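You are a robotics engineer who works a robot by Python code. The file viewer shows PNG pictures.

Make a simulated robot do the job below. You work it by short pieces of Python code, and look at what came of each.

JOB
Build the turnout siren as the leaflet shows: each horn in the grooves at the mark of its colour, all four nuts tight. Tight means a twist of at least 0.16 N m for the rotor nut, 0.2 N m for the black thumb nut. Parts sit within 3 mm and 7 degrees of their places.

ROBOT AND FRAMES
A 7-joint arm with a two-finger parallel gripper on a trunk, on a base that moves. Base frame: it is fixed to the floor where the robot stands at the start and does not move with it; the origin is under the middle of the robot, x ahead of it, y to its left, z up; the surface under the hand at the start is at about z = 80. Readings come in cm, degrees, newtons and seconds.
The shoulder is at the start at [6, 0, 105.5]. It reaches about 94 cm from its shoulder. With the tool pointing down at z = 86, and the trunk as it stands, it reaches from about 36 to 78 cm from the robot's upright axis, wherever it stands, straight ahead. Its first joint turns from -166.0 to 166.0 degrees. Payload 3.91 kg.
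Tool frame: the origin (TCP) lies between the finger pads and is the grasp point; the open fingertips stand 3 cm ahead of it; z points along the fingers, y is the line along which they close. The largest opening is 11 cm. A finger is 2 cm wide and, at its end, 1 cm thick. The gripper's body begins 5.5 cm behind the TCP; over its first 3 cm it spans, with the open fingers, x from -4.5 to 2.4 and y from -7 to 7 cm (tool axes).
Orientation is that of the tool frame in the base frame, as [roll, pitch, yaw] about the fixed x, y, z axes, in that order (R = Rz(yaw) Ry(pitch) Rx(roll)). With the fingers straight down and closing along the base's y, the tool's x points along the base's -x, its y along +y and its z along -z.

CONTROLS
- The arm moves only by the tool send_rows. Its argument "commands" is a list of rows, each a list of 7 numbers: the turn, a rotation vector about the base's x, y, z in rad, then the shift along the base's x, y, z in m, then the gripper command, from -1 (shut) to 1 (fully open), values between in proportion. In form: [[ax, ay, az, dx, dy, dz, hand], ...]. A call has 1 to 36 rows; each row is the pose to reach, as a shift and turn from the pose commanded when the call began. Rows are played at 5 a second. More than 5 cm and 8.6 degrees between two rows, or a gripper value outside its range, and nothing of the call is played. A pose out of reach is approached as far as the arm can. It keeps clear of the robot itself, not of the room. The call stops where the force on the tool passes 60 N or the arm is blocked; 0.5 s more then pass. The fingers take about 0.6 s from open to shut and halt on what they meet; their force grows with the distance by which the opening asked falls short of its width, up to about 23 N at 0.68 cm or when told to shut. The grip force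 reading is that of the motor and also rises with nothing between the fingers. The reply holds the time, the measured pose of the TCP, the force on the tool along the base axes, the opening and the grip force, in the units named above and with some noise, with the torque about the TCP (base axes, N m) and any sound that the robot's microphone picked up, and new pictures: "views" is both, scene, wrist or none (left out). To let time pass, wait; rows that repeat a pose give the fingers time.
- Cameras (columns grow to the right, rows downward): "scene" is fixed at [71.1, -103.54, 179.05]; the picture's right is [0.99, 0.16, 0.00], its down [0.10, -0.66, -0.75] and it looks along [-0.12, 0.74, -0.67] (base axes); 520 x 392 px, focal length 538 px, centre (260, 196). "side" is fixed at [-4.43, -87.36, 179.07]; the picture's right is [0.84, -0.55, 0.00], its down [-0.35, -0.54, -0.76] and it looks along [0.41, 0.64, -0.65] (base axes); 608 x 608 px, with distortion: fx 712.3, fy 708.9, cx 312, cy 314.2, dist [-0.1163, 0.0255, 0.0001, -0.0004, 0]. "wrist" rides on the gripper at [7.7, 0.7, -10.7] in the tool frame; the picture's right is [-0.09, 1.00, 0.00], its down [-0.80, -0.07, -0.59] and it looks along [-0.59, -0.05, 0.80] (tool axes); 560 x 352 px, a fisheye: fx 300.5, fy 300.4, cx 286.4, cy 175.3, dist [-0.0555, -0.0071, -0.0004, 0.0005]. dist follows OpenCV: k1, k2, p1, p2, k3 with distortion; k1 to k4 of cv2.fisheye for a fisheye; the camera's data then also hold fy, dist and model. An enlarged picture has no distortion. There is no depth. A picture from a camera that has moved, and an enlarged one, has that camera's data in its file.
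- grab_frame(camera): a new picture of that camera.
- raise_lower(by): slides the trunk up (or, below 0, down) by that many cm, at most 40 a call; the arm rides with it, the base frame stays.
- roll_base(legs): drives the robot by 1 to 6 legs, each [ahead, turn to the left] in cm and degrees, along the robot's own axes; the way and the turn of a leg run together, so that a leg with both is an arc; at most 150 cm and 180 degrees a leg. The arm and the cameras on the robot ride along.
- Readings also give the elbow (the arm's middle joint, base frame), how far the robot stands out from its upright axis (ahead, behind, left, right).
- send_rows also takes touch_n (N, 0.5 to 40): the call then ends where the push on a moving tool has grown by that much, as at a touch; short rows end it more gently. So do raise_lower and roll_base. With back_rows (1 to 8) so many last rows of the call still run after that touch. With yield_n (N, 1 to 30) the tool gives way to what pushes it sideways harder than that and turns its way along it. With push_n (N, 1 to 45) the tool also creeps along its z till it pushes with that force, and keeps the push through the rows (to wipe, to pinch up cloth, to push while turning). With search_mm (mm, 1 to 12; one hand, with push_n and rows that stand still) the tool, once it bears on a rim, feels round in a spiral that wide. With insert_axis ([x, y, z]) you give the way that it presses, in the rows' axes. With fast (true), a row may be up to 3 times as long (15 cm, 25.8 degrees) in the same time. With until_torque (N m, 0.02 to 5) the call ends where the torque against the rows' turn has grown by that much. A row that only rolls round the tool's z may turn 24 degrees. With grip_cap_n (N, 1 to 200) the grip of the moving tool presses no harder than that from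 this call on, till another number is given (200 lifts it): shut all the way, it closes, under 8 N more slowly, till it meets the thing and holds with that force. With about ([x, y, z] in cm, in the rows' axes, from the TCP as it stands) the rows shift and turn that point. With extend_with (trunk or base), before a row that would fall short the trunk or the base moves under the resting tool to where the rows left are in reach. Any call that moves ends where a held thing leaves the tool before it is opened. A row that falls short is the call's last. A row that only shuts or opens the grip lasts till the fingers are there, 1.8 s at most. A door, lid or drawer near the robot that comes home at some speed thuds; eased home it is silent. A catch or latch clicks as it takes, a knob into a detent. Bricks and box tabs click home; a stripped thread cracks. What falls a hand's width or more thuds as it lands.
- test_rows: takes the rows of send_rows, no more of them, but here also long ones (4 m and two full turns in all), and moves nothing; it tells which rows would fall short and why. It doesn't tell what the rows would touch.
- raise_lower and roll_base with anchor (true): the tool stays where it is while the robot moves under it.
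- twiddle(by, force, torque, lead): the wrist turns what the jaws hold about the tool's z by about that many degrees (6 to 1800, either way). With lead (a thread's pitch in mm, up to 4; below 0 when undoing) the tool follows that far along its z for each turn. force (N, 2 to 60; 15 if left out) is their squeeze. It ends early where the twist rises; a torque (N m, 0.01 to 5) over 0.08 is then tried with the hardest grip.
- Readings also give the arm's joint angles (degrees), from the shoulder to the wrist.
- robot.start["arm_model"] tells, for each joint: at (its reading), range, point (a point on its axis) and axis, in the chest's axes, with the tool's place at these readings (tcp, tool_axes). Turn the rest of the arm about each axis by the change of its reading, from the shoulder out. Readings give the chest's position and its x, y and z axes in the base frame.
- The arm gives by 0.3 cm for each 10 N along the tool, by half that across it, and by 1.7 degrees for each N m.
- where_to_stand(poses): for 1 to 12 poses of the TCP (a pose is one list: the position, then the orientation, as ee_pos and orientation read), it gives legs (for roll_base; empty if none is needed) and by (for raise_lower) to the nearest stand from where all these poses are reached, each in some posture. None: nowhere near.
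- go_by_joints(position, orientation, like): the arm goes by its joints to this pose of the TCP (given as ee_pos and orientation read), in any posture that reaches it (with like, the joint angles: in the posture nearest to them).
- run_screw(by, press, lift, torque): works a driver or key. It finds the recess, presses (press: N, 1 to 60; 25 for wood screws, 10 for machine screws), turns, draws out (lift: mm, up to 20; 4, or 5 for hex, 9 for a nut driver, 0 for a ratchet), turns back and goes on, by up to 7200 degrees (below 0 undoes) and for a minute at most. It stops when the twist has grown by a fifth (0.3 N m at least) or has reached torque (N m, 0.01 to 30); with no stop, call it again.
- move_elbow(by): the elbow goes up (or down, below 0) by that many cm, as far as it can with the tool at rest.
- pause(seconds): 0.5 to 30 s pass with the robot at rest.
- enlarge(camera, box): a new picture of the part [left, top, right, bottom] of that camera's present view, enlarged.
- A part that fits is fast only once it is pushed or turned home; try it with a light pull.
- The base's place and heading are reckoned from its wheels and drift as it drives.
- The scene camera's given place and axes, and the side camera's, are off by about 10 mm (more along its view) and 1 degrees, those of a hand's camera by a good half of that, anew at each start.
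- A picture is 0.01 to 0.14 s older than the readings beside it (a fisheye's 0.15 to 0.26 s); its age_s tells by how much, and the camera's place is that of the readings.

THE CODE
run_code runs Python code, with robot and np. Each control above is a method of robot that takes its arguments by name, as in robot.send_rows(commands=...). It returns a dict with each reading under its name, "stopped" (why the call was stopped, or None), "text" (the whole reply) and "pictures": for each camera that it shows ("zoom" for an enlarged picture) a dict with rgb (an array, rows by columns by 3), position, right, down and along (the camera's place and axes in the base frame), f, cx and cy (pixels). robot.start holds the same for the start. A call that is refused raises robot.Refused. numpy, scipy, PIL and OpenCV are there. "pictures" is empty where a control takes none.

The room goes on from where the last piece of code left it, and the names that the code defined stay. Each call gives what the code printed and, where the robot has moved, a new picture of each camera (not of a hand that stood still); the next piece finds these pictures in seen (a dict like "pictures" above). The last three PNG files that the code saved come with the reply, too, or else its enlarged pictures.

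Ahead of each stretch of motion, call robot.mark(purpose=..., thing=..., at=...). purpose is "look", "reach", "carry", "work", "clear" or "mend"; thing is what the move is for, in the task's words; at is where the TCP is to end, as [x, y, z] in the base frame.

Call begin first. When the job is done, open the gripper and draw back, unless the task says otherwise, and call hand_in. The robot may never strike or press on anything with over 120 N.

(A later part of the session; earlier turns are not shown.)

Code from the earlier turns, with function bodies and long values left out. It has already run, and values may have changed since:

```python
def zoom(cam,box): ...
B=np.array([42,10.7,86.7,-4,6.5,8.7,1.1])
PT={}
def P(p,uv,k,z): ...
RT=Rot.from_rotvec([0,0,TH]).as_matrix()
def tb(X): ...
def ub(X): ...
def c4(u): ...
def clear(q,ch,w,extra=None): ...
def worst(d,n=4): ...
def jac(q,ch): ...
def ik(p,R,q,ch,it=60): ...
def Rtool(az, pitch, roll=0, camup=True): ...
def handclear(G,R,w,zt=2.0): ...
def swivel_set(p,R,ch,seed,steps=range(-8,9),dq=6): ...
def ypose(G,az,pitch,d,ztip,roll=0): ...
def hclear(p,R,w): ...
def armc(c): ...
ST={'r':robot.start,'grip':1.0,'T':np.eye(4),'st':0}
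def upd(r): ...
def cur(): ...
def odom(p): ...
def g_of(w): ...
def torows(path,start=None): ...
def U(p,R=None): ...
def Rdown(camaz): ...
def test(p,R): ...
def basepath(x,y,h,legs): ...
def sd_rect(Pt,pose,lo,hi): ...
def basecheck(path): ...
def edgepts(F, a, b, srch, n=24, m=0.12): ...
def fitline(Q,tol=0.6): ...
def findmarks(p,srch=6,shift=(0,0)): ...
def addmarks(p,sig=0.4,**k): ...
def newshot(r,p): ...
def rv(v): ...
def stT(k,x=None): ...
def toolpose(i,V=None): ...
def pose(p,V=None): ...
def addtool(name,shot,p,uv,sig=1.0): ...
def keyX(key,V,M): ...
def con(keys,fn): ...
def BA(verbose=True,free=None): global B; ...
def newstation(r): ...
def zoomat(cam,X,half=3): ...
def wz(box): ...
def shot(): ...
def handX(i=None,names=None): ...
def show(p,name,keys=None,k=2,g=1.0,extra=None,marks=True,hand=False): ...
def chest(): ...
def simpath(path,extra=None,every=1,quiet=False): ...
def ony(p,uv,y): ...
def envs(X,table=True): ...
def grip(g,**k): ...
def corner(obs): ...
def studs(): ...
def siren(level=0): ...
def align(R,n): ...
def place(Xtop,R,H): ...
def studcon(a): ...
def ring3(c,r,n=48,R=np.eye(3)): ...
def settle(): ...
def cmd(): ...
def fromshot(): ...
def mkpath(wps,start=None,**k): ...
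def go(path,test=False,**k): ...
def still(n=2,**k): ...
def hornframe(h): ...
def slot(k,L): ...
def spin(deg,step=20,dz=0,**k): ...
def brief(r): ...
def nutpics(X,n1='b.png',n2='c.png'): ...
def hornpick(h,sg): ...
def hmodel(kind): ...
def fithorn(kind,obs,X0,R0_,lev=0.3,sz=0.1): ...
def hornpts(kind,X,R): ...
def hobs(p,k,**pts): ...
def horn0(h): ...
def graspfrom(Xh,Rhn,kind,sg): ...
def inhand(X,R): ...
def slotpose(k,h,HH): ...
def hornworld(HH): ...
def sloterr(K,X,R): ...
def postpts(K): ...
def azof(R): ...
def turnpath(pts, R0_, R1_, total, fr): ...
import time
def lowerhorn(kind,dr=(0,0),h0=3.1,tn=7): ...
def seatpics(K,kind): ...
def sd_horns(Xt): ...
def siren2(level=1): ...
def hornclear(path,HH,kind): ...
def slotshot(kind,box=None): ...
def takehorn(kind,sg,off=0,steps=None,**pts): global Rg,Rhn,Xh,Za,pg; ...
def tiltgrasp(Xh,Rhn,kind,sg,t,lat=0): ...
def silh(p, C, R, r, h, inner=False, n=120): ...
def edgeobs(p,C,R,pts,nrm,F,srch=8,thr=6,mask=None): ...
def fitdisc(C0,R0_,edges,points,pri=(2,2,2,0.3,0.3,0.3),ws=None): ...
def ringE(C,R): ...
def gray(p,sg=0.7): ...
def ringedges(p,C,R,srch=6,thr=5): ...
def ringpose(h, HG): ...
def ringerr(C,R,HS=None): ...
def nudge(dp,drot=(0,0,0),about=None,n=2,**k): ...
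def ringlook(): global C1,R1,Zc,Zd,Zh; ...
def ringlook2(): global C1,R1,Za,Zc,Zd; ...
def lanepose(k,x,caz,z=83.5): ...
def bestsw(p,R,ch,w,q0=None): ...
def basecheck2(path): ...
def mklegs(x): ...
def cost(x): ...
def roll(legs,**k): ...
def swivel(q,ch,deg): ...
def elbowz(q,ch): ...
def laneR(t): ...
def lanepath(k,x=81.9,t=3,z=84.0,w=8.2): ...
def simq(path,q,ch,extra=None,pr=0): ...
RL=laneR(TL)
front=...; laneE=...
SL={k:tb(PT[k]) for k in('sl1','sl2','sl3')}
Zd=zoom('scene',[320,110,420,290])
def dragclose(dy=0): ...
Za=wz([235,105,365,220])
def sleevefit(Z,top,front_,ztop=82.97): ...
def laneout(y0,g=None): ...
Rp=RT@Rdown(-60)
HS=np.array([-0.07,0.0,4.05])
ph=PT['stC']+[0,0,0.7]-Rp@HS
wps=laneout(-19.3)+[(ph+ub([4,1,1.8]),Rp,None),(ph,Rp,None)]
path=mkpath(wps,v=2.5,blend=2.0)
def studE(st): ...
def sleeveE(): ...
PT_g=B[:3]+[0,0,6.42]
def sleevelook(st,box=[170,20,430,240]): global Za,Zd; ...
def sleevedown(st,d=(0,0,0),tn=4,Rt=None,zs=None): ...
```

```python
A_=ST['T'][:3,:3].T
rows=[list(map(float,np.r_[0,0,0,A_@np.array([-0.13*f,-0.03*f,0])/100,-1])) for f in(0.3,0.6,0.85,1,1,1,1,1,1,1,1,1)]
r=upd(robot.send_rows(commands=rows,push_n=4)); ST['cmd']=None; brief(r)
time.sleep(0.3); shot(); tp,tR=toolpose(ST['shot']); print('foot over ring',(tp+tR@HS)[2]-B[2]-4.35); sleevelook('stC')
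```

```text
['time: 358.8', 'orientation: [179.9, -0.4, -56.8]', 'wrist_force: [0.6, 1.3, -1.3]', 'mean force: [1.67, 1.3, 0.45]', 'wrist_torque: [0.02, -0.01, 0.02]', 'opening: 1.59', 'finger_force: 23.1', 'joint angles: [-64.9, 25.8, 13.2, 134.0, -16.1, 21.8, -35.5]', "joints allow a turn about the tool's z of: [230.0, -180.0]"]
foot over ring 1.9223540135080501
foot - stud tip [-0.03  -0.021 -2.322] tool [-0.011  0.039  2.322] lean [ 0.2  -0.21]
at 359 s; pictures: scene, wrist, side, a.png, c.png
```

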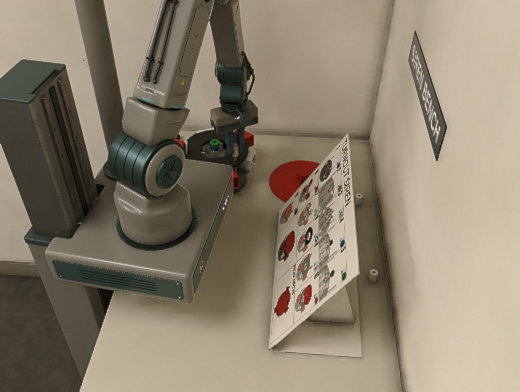

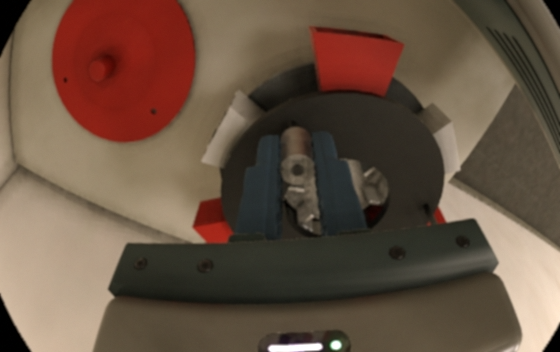

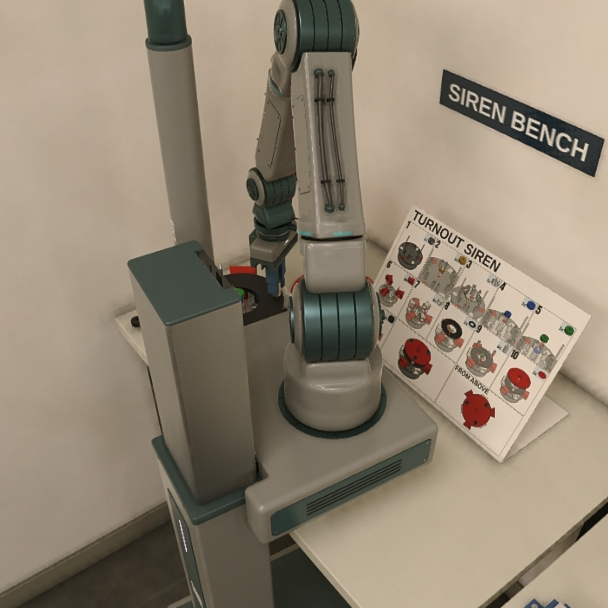

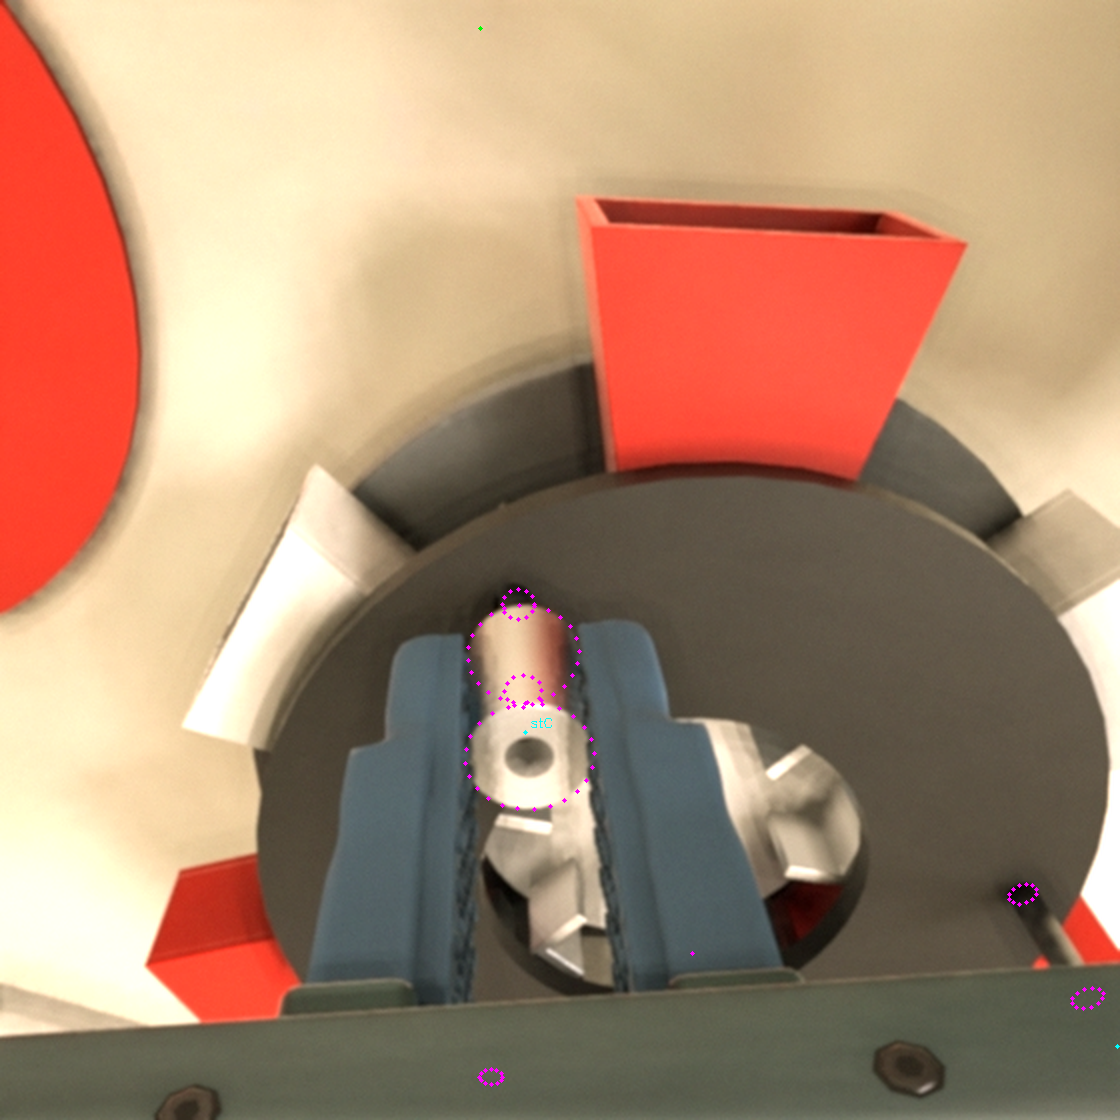

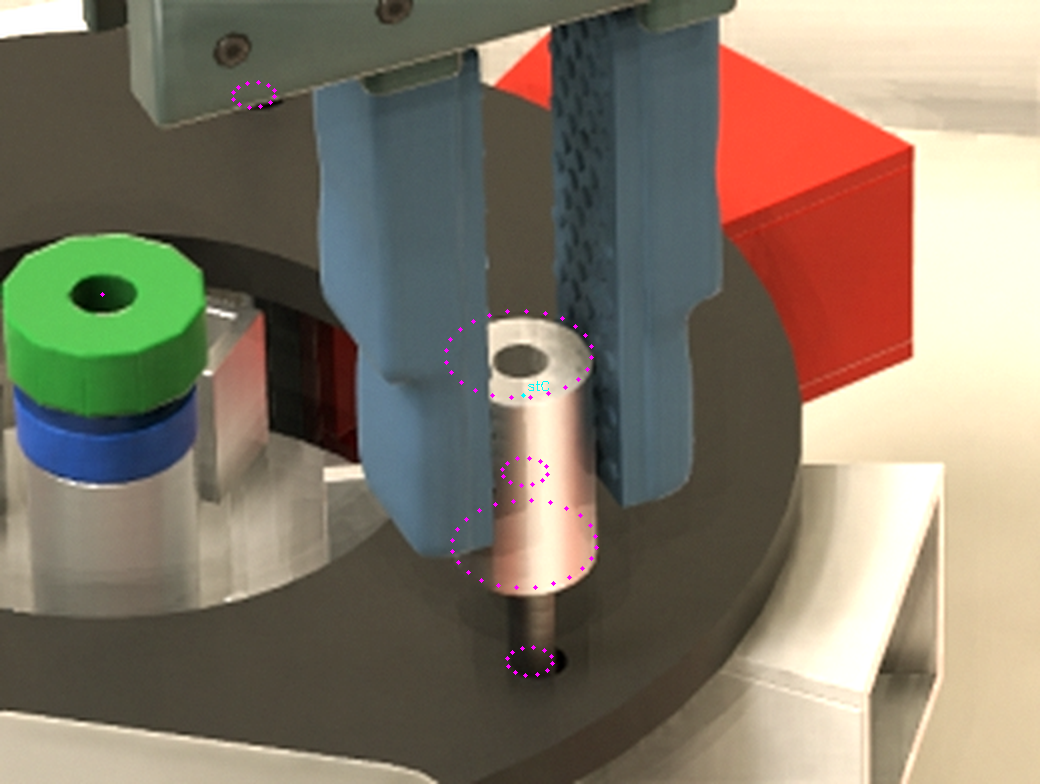

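```python
p,R=fromshot(); path=[(p+[0.03,0.02,-z],R,-1) for z in(0.35,0.85,1.3,1.65,1.85,2.05)]
r=go(path,touch_n=7); time.sleep(0.3); shot(); tp,tR=toolpose(ST['shot']); print('foot over ring',(tp+tR@HS)[2]-B[2]-4.35)
Zd=zoomat('scene',np.array([PT['stC']+[0,0,2],PT['stC']-[0,0,5]]),6); show(Zd,'c.png',keys=['stC'],k=1,g=1.4,marks=False,extra=np.vstack([ring3(PT['stC']*[1,1,0]+[0,0,B[2]+4.35+z],0.915,24) for z in(0,2.97)]))
```

```text
t 360.5 | tcp(table) [49.714  3.543 94.655] err [ 0.056 -0.016  0.19 ] [-0.18  0.07 -0.11] | F [-0.5, 0.4, 0.4] open 1.59 22.6 | q [-66.5, 28.6, 11.5, 133.9, -17.6, 19.1, -34.0] 0.9
   ["stopped in row 6: the force on the tool changed by as much as was asked; the commanded pose now lies on the row's line, as far along as the tool got"]
foot over ring 0.06581872511915243
at 361 s; pictures: scene, wrist, side, c.png
```

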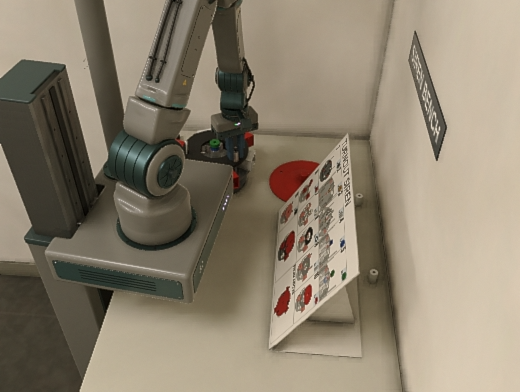

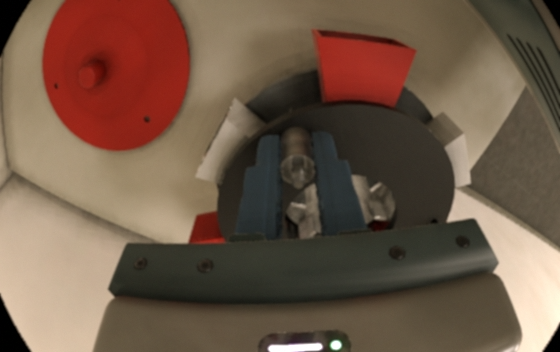

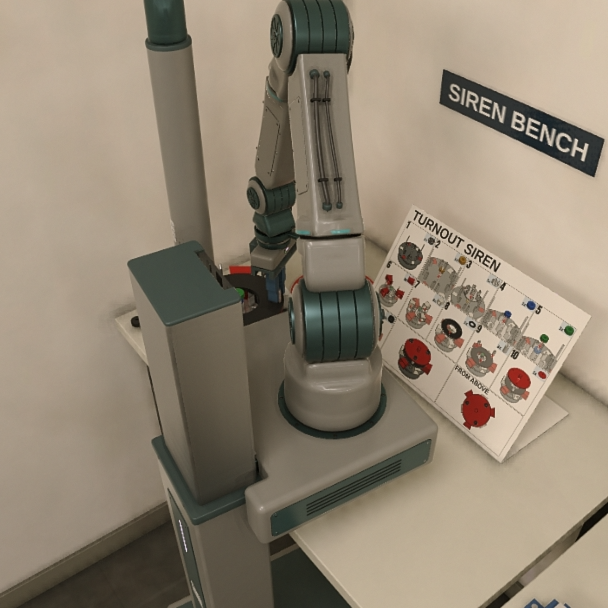

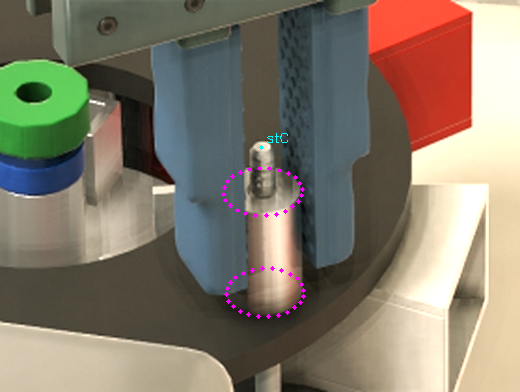

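```python
pc,Rc=cur(); y=SL['sl2'][1]; g3=g_of(3.2)
wps=[(pc+[0,0,4.6],Rc,g3),(pc+ub([5,1,5.2]),Rc,g3),U([76.5,8.6,96.8],laneR(1))+(g3,),U([80.3,7,93.5],RL)+(g3,),U([81.2,3,92],RL)+(g3,),U([81.6,-3,91.9],RL)+(g3,),U([81.6,-18.5,91.9],RL)+(g3,),U([81.65,y+1,90.5],RL)+(g_of(6.5),),U([81.85,y,87.1],RL)+(g_of(8.3),)]
path=mkpath(wps,start=(pc,Rc),g0=g3,v=2.6,blend=2.0); print(len(path))
q,w=simq(path[2:],np.array(ST['r']['joint angles'],float),chest(),siren2(2),pr=3); print(w)
if w[0][1]>0.7 and len(path)<=36:
    robot.mark(purpose='clear',thing='grey sleeve',at=[float(v) for v in pc+[0,0,4.6]])
    grip(g3)
    robot.mark(purpose='reach',thing='grey sleeve',at=[float(v) for v in ub([81.85,y,84])])
    path=mkpath(wps,v=2.6,blend=2.0); r=go(path); settle()
    Za=wz([130,40,370,240]); show(Za,'a.png',keys=['sl2'],k=2,g=1.5,marks=False,extra=front(Za,laneE()),hand=True)
    Zd=zoom('scene',[320,130,420,310]); show(Zd,'c.png',keys=['sl2'],k=2,g=1.3,marks=False,hand=False)
```

```text
31
0 [50.   3.6 99. ] [-62.  22.  16. 133. -14.  26. -38.] [('fing-studC', 1.54), ('fing-horn0', 6.23), ('fing-horn5', 6.24)]
3 [57.2  5.  99.5] [-54.  26.  15. 125. -13.  31. -45.] [('fing-studC', 4.92), ('fing-horn0', 6.8), ('fing-horn5', 9.43)]
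6 [64.6  6.4 98.5] [-50.  32.  12. 115. -11.  35. -44.] [('body-leaf', 9.29), ('fing-horn0', 9.61), ('fing-leaf', 10.75)]
9 [72.1  7.8 97.4] [-47.  39.  10. 102.  -9.  40. -43.] [('body-leaf', 4.58), ('j7-leaf', 9.85), ('body-gusL', 10.62)]
12 [78.8  7.6 94.8] [-43.  47.   8.  91.  -7.  44. -44.] [('body-leaf', 2.07), ('fore-wall', 3.92), ('body-wall', 4.12)]
15 [81.3  1.8 92. ] [-36.  49.   8.  94.  -8.  40. -50.] [('fore-wall', 1.29), ('body-wall', 1.51), ('j7-wall', 2.36)]
18 [81.6 -5.8 91.9] [-29.  45.   8. 103.  -8.  35. -56.] [('fore-wall', 1.15), ('j7-leaf', 1.15), ('body-wall', 1.19)]
21 [ 81.6 -13.5  91.9] [-20.  42.   8. 109.  -9.  32. -63.] [('body-wall', 1.19), ('j7-leaf', 1.27), ('fore-wall', 1.42)]
24 [ 81.6 -21.1  91.3] [-11.  41.   8. 113. -11.  29. -70.] [('body-wall', 1.17), ('j7-leaf', 1.53), ('fore-wall', 1.74)]
27 [ 81.8 -25.4  87.6] [ -7.  46.   7. 113. -12.  24. -74.] [('fing-wall', 0.95), ('body-wall', 0.97), ('fore-wall', 1.75)]
28 [ 81.8 -25.6  87.1] [ -7.  47.   7. 113. -12.  24. -74.] [('fing-wall', 0.79), ('body-wall', 0.94), ('fore-wall', 1.72)]
[('fing-wall', 0.79), ('body-wall', 0.94), ('fore-wall', 1.09), ('j7-leaf', 1.15)]
t 361.1 None open 3.2 0.2 F [-0.2, 1.2, 0.7] [49.725  3.562 94.635] []
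t 367.8 | tcp(table) [ 81.736 -25.714  87.046] err [-0.103 -0.145 -0.054] [0.29 0.14 0.01] | F [0.1, -0.5, 0.0] open 8.31 0.0 | q [-5.6, 46.7, 8.3, 113.2, -14.0, 23.6, -73.2] 0.9
at 368 s; pictures: scene, wrist, side, a.png, c.png
```

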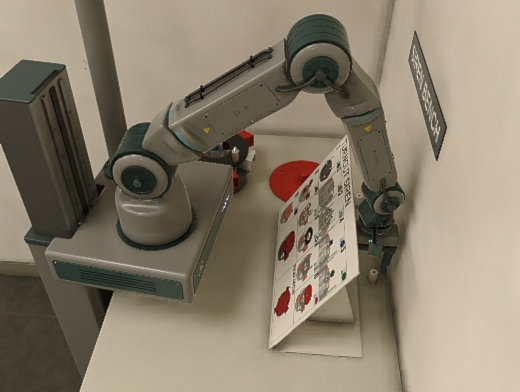

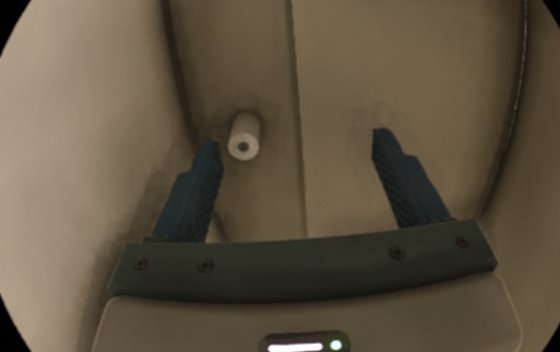

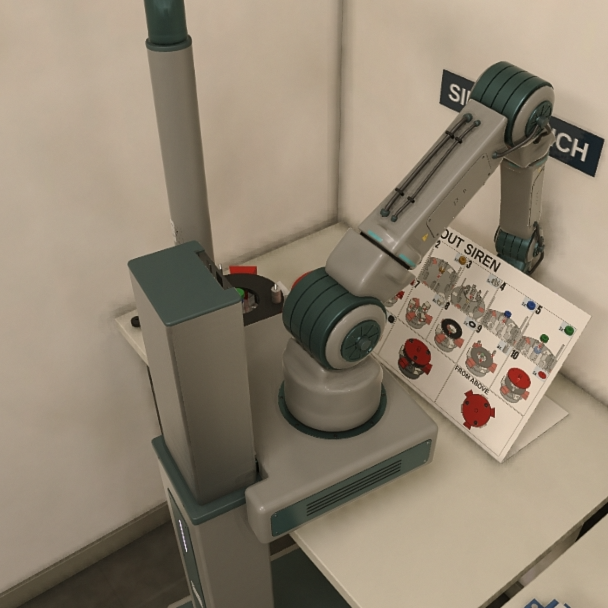

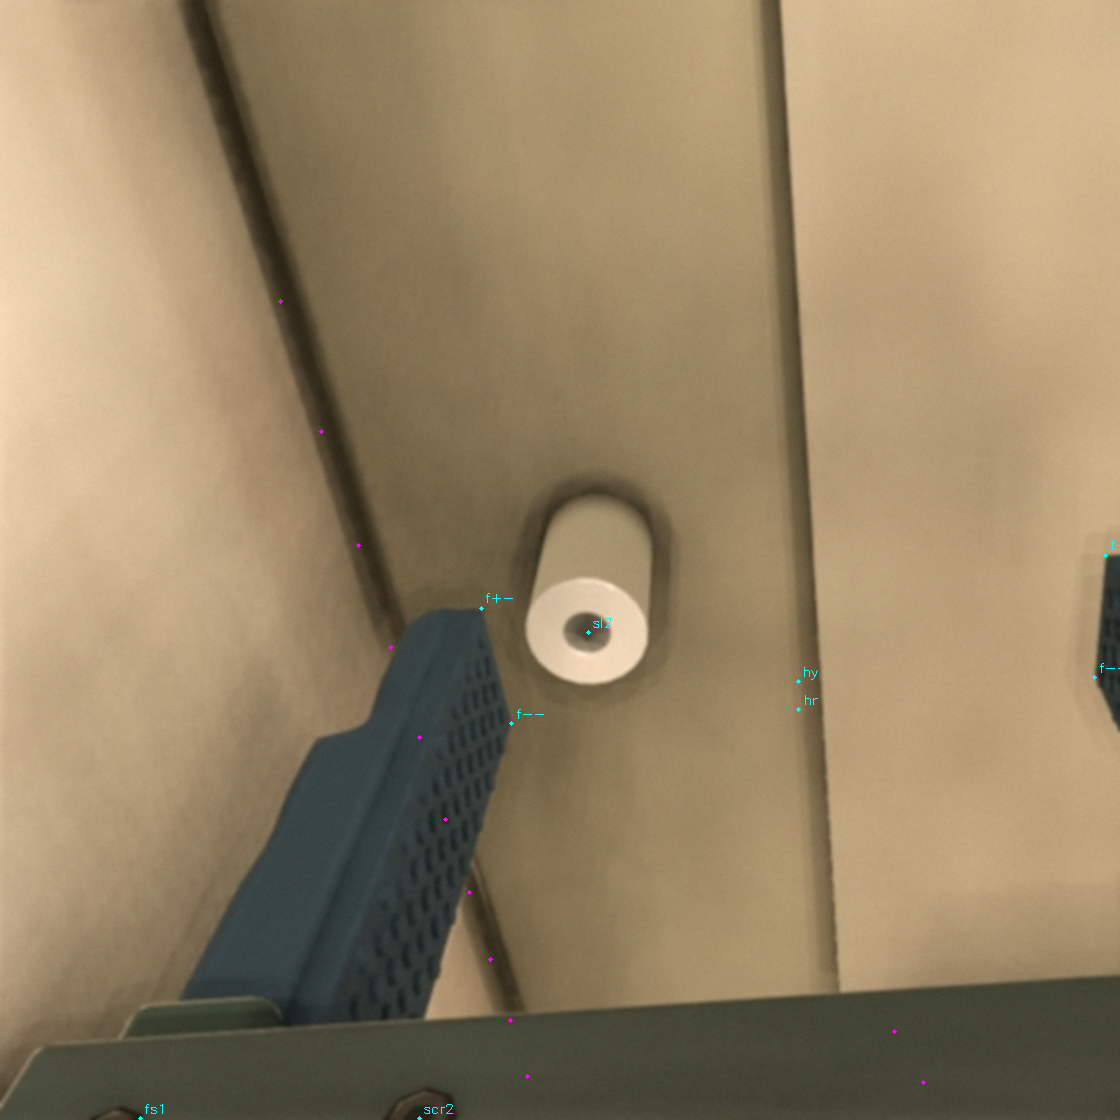

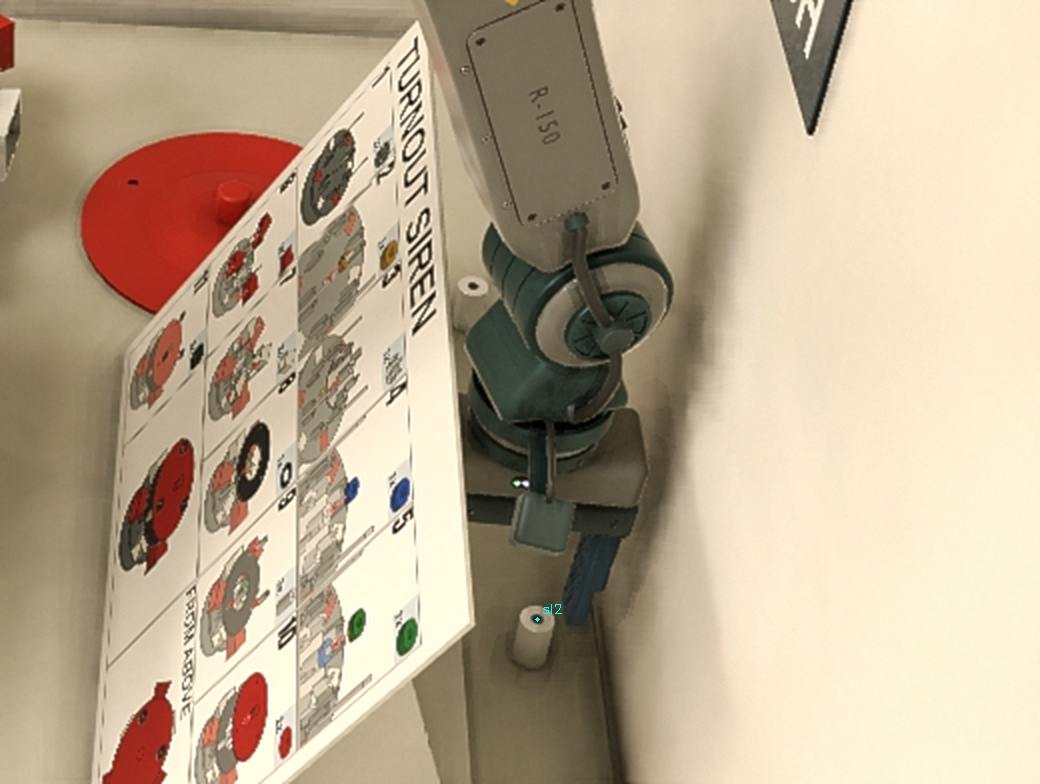

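```python
sx=tb(P(Za,(587,631.5),2,82.96)); fromshot()
tgt=np.array([sx[0]+0.915+0.33+0.13-8.31/2,sx[1]-0.1,84.0]); print(sx,tgt,tb(cmd()[0]))
path=mkpath([U(tgt+[0,0,2.4],RL)+(None,),U(tgt,RL)+(None,)],v=0.55,blend=0.3)
q,w=simq(path,np.array(ST['r']['joint angles'],float),chest()); print(w)
r=go(path,touch_n=4)
if not r['stopped']:
    r=dragclose(0)
    Za=wz([235,105,365,220]); show(Za,'a.png',keys=[],k=2,g=1.5,marks=False,extra=sleeveE())
```

```text
[ 84.603 -25.587  82.96 ] [ 81.823 -25.687  84.   ] [ 81.701 -25.735  87.087]
[('fing-wall', 0.82), ('body-wall', 0.97), ('fore-leaf', 1.16), ('fore-wall', 1.64)]
t 370.3 | tcp(table) [ 81.921 -25.615  84.176] err [0.093 0.079 0.176] [-0.2   0.    0.01] | F [-0.8, 0.0, -0.2] open 8.31 0.1 | q [-8.1, 50.8, 5.6, 111.6, -12.4, 20.7, -74.1] 0.9
t 372.7 | tcp(table) [ 82.074 -25.574  84.126] err [0.085 0.119 0.124] [ 0.02 -0.28  0.01] | F [-0.8, 0.5, 0.2] open 1.62 22.8 | q [-8.5, 50.7, 5.2, 112.0, -12.6, 19.1, -73.7] 0.9
   ['mean force: [0.3, 0.12, 0.54]']
at 373 s; pictures: scene, wrist, side, a.png
```

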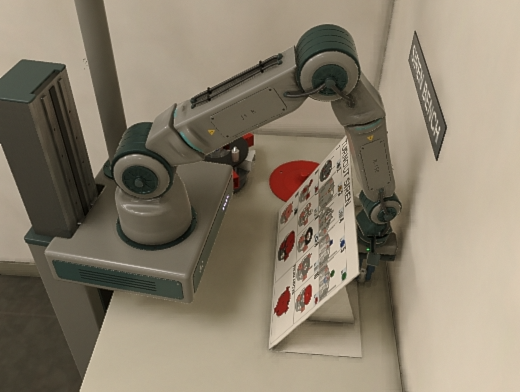

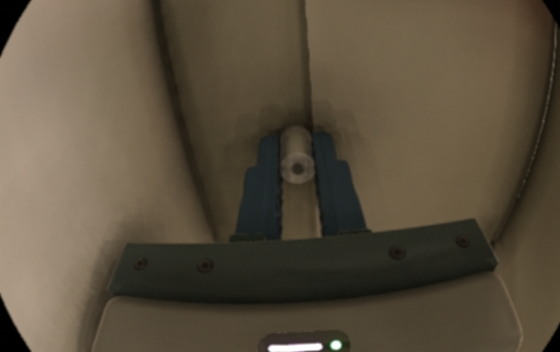

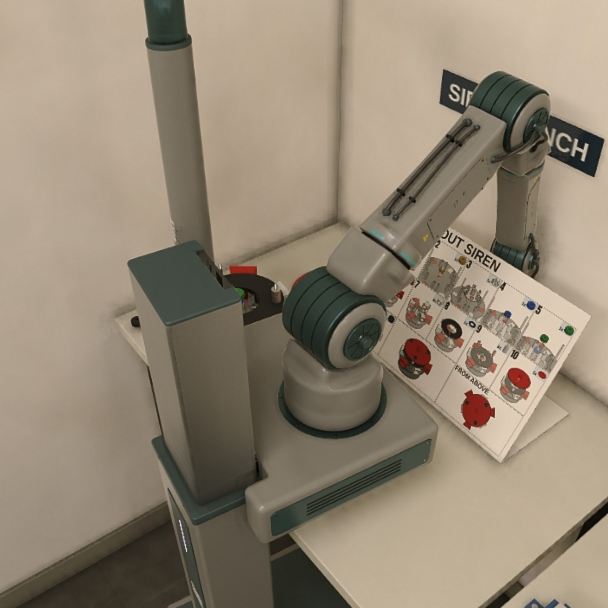

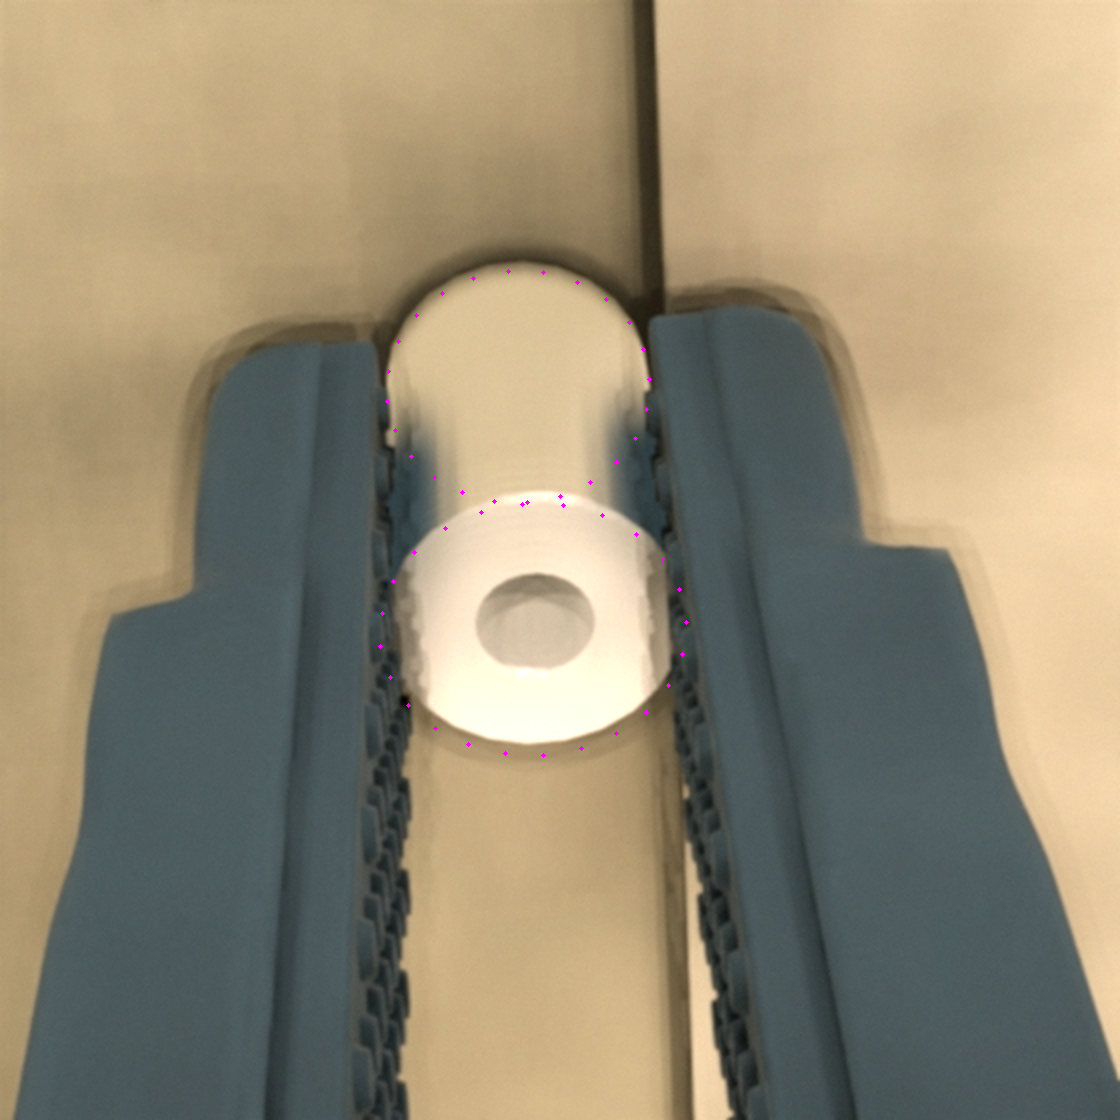

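```python
a_,b_=sleevefit(Za,(535.5,621),(521,261)); HS=np.array([(a_[0]+2*b_[0])/3,0,b_[2]])
Rp=RT@Rdown(-80); ph=PT['stA']+[0,0,0.6]-Rp@HS
wps=laneout(-25.5)+[(ub([52,7,101]),RT@Rdown(-84),None),(ph+ub([2.5,0.3,1.6]),Rp,None),(ph,Rp,None)]
path=mkpath(wps,v=2.75,blend=2.0); print(len(path))
q,w=simq(path,np.array(ST['r']['joint angles'],float),chest(),siren2(2),pr=6); print(w)
t=robot.test_rows(commands=torows(path,cmd()))['text']; print(t)
if w[0][1]>0.8 and len(path)<=36 and t=='every row is in reach':
    robot.mark(purpose='carry',thing='grey sleeve',at=[float(v) for v in ph-[0,0,4.8]])
    r=go(path); settle(); sleevelook('stA',[130,20,390,240])
```

```text
top [-0.013  0.022  1.128] bottom [-0.027  0.093  4.1  ] lean [-0.282  1.369]
34
0 [ 82.  -25.7  84.5] [ -8.  50.   6. 112. -13.  20. -74.] [('body-wall', 0.96), ('fore-leaf', 1.59), ('fore-wall', 1.93)]
6 [ 81.6 -16.7  91.9] [-17.  42.   8. 111.  -9.  30. -66.] [('body-wall', 1.16), ('j7-leaf', 1.38), ('fore-wall', 1.54)]
12 [81.4 -0.4 91.9] [-35.  48.   8.  97.  -7.  38. -52.] [('fore-wall', 1.19), ('body-wall', 1.36), ('j7-wall', 2.23)]
18 [73.3  8.4 97.4] [-48.  41.   8. 100.  -7.  41. -39.] [('body-leaf', 4.67), ('body-wall', 9.69), ('fore-wall', 9.72)]
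24 [ 57.2   7.3 100.1] [-61.  27.   9. 121.  -7.  33. -27.] [('fing-studC', 7.23), ('fing-horn0', 7.59), ('fing-horn1', 10.95)]
30 [ 41.    5.8 101.1] [-80.  19.  12. 133.  -8.  29.  -8.] [('fing-studA', 4.47), ('fing-studC', 8.0), ('fing-horn4', 8.34)]
33 [36.6  5.3 99.5] [-87.  21.  12. 135. -10.  25.   0.] [('fing-studA', 1.68), ('fing-horn3', 6.73), ('fing-horn4', 6.76)]
[('body-wall', 0.96), ('fore-wall', 1.1), ('j7-leaf', 1.16), ('fore-leaf', 1.48)]
every row is in reach
t 379.9 | tcp(table) [36.596  5.302 99.298] err [ 0.008  0.009 -0.169] [-0.29 -0.06 -0.19] | F [-0.4, -0.8, -1.4] open 1.62 23.1 | q [-86.2, 20.9, 13.4, 134.5, -11.2, 25.8, 1.6] 0.9
foot - stud tip [0.017 0.016 0.469] tool [-0.01  -0.021 -0.469] lean [ 0.13 -0.17]
at 380 s; pictures: scene, wrist, side, a.png, c.png
```

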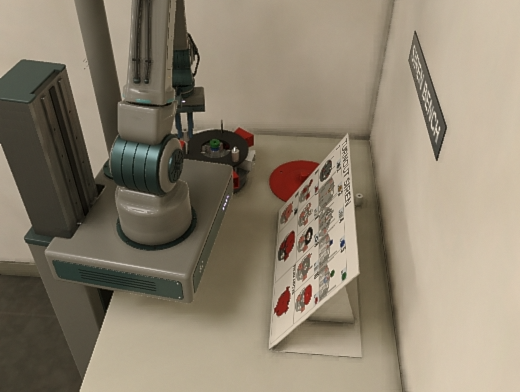

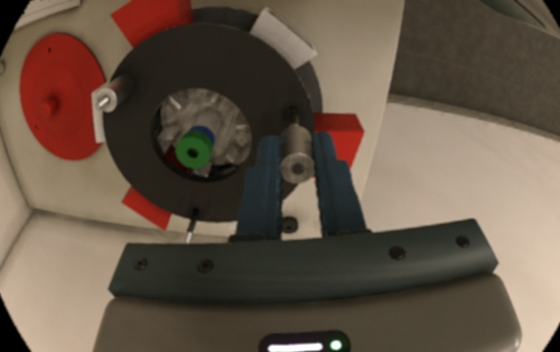

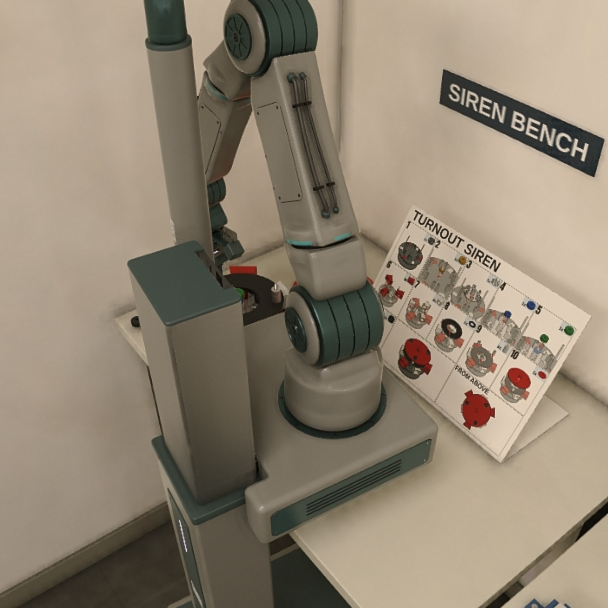

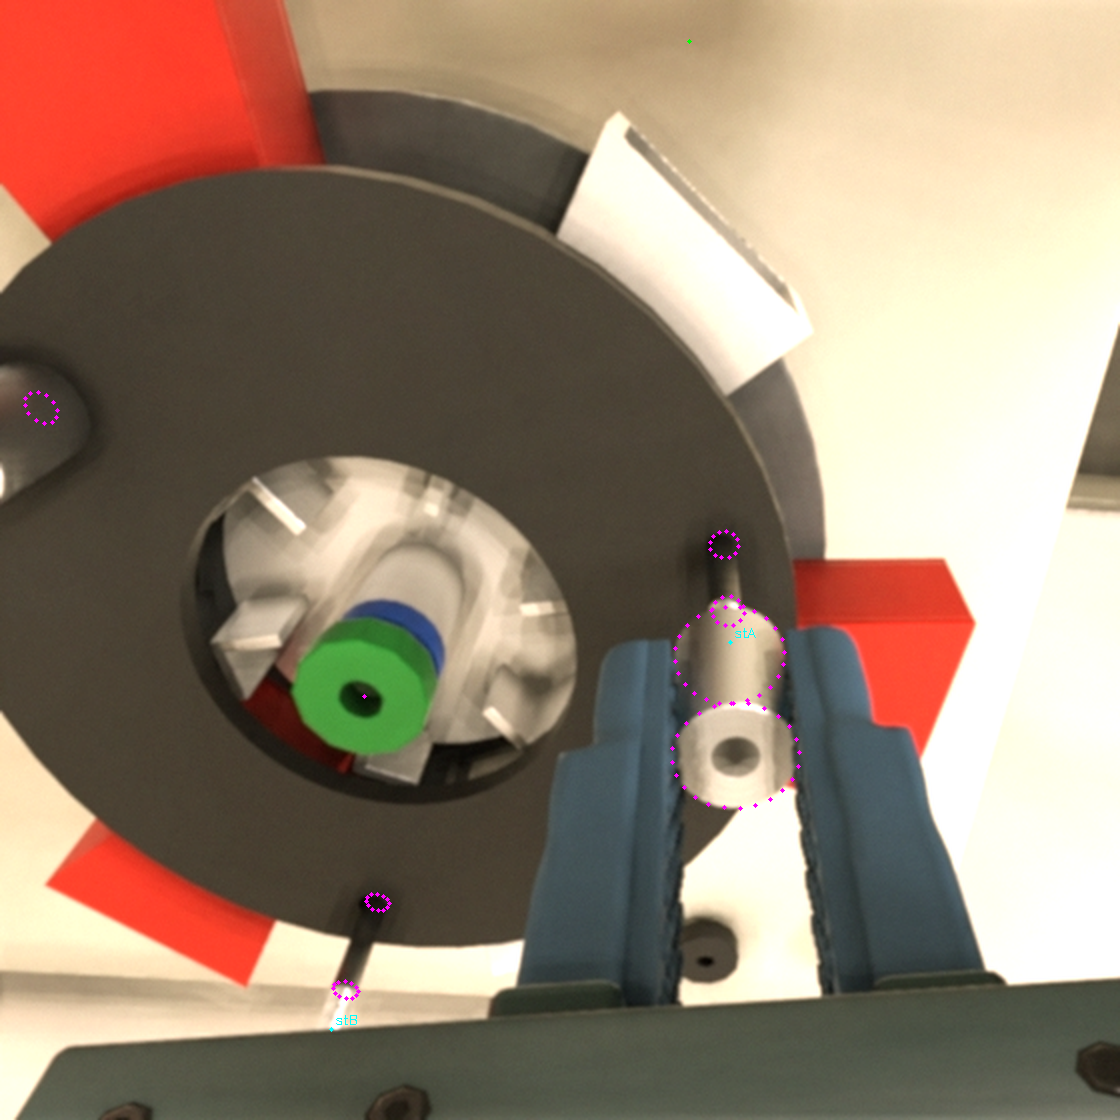

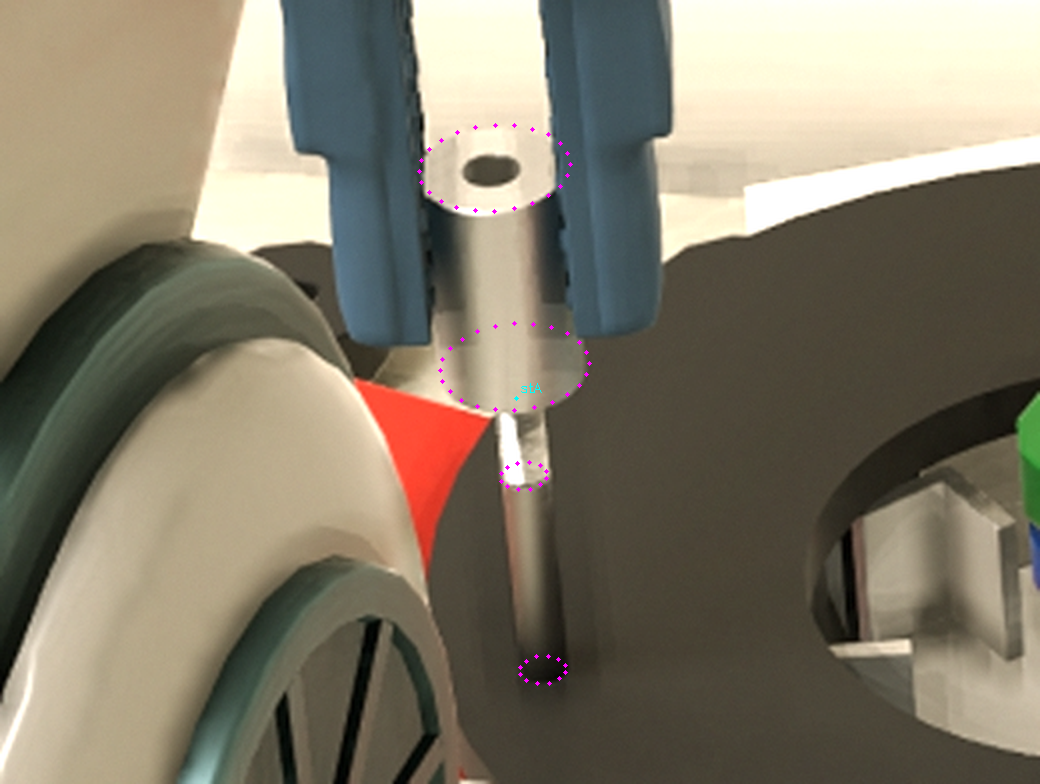

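```python
def sleevedown(st,d=(0,0,0),tn=6,zs=None,box=None):
    p,R=fromshot(); h0=(p+R@HS-PT[st])[2]; zend=B[2]+4.35-PT[st][2]; Rt=R
    zs=[z for z in (zs or (0.45,0.2,0,-0.25,-0.6,-1.0,-1.45,-1.95,-2.45,-2.95,-3.45,-3.9)) if z<h0-0.03]+[zend,zend-0.2]
    path=[(PT[st]+np.array(d)+[0,0,z]-Rt@HS,Rt,-1) for z in zs]
    r=go(path,touch_n=tn); time.sleep(0.3); shot(); tp,tR=toolpose(ST['shot']); print('foot over ring',(tp+tR@HS)[2]-B[2]-4.35); sleevelook(st,box or [170,20,430,240]); return r
r=sleevedown('stA',d=(0.06,0,0),box=[130,20,390,240])
```

```text
t 382.4 | tcp(table) [36.621  5.391 97.768] err [-0.025  0.087  3.327] [-0.03  0.1  -0.01] | F [-0.2, -0.6, 2.2] open 1.62 23.0 | q [-87.0, 23.4, 12.4, 134.6, -12.6, 23.2, 2.6] 0.9
   ["stopped in row 8: the force on the tool changed by as much as was asked; the commanded pose now lies on the row's line, as far along as the tool got"]
foot over ring 3.140474112784739
foot - stud tip [ 0.023  0.126 -1.086] tool [-0.12  -0.052  1.086] lean [ 0.13 -0.16]
at 382 s; pictures: scene, wrist, side, a.png, c.png
```

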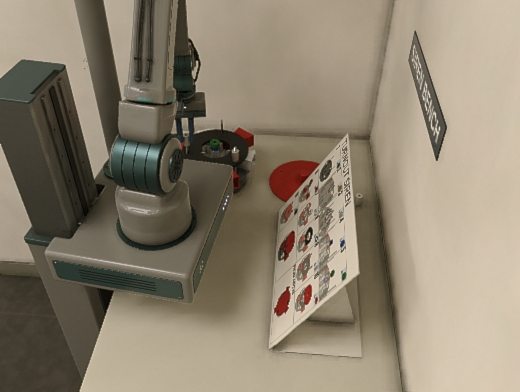

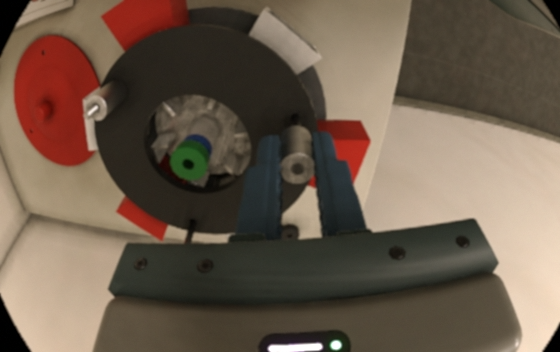

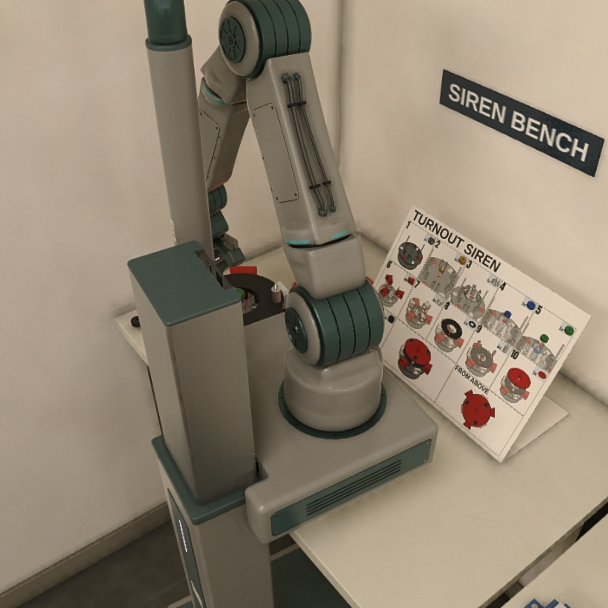

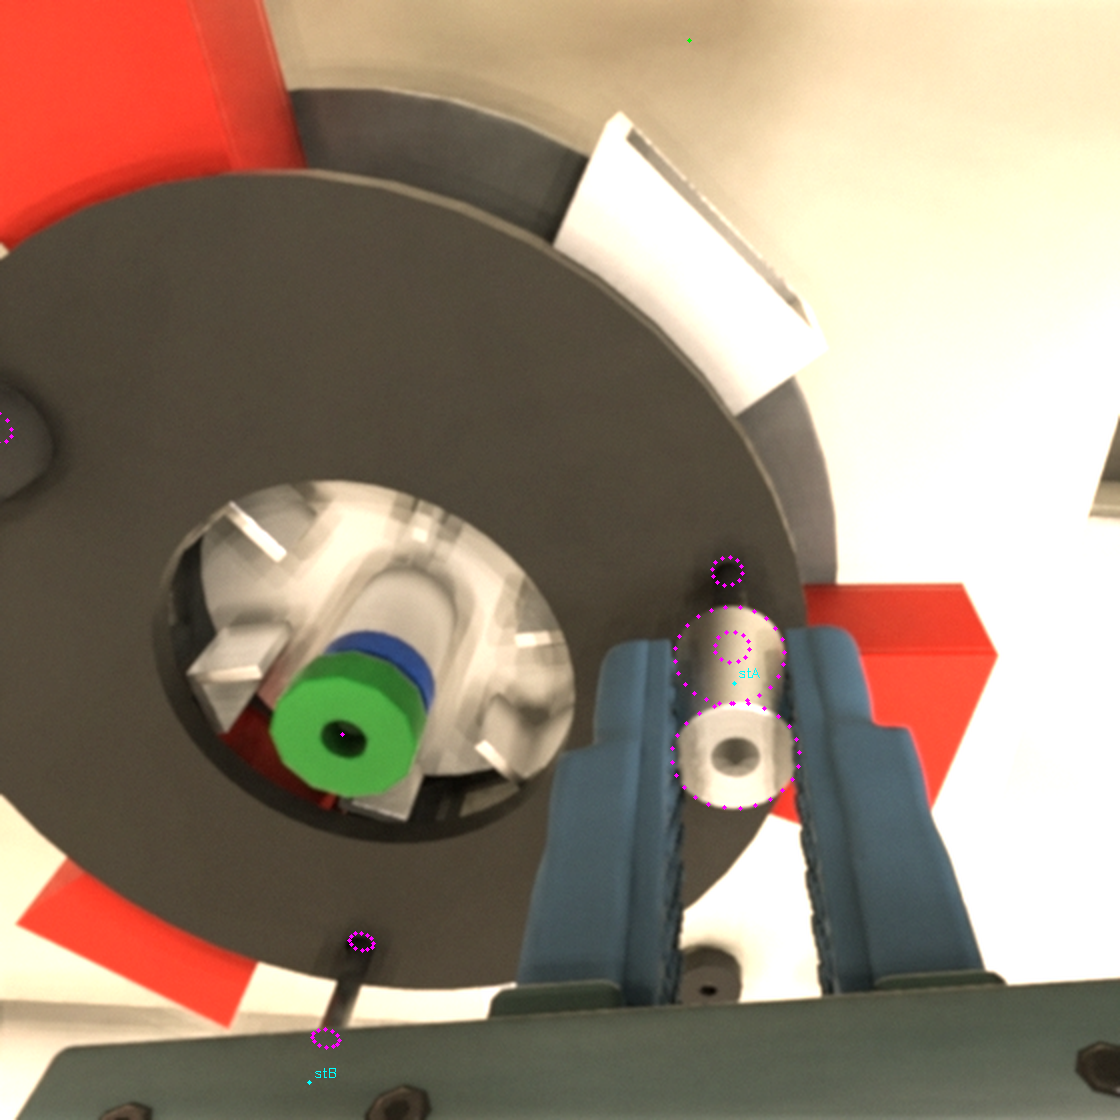

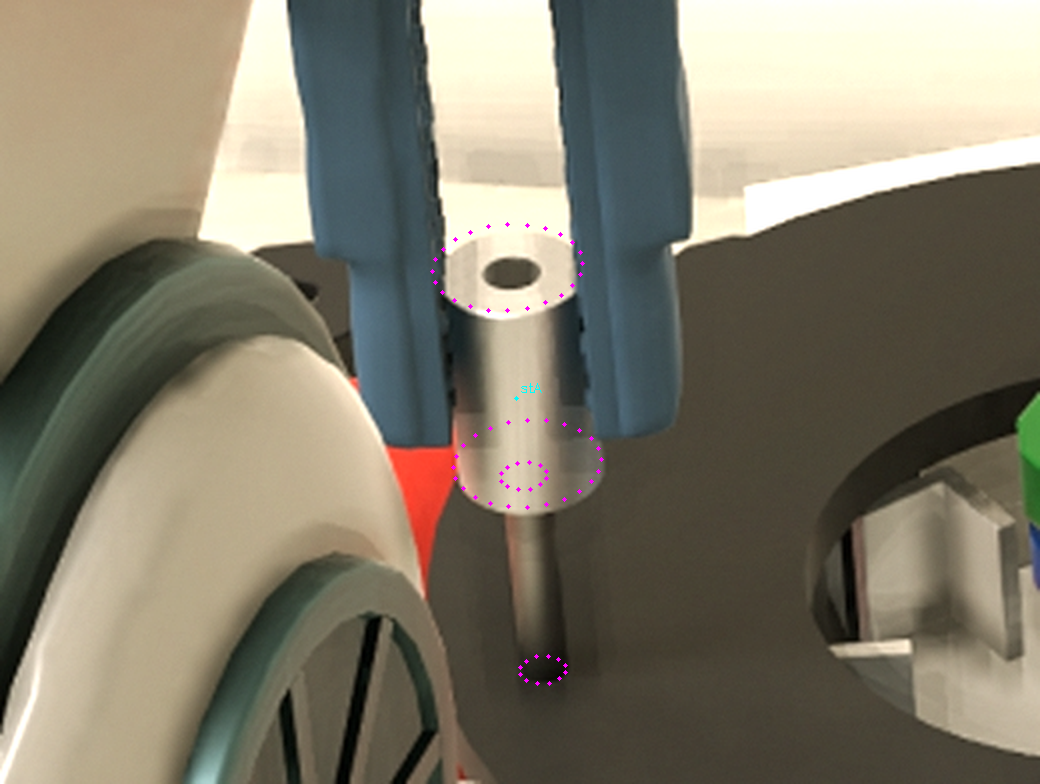

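```python
def ease(d,n=13,push=6):
    A_=ST['T'][:3,:3].T
    rows=[list(map(float,np.r_[0,0,0,A_@np.array(d)*f/100,-1])) for f in [0.3,0.6,0.85]+[1]*n]
    r=upd(robot.send_rows(commands=rows,push_n=push)); ST['cmd']=None; brief(r); time.sleep(0.3); shot(); return r
r=ease([-0.08,-0.14,0]); tp,tR=toolpose(ST['shot']); print('foot over ring',(tp+tR@HS)[2]-B[2]-4.35); sleevelook('stA',[130,20,390,240])
```

```text
['time: 386.1', 'orientation: [-179.9, -0.1, -77.0]', 'wrist_force: [-0.6, 3.0, -0.1]', 'mean force: [-0.75, 2.36, 0.62]', 'wrist_torque: [0.09, 0.02, 0.01]', 'opening: 1.62', 'finger_force: 22.6', 'joint angles: [-88.5, 26.0, 10.7, 135.2, -14.1, 19.8, 4.2]', "joints allow a turn about the tool's z of: [90.0, -230.0]"]
foot over ring 1.2699108760452678
foot - stud tip [ 0.058 -0.011 -2.956] tool [ 0.022 -0.049  2.956] lean [ 0.1  -0.03]
at 386 s; pictures: scene, wrist, side, a.png, c.png
```

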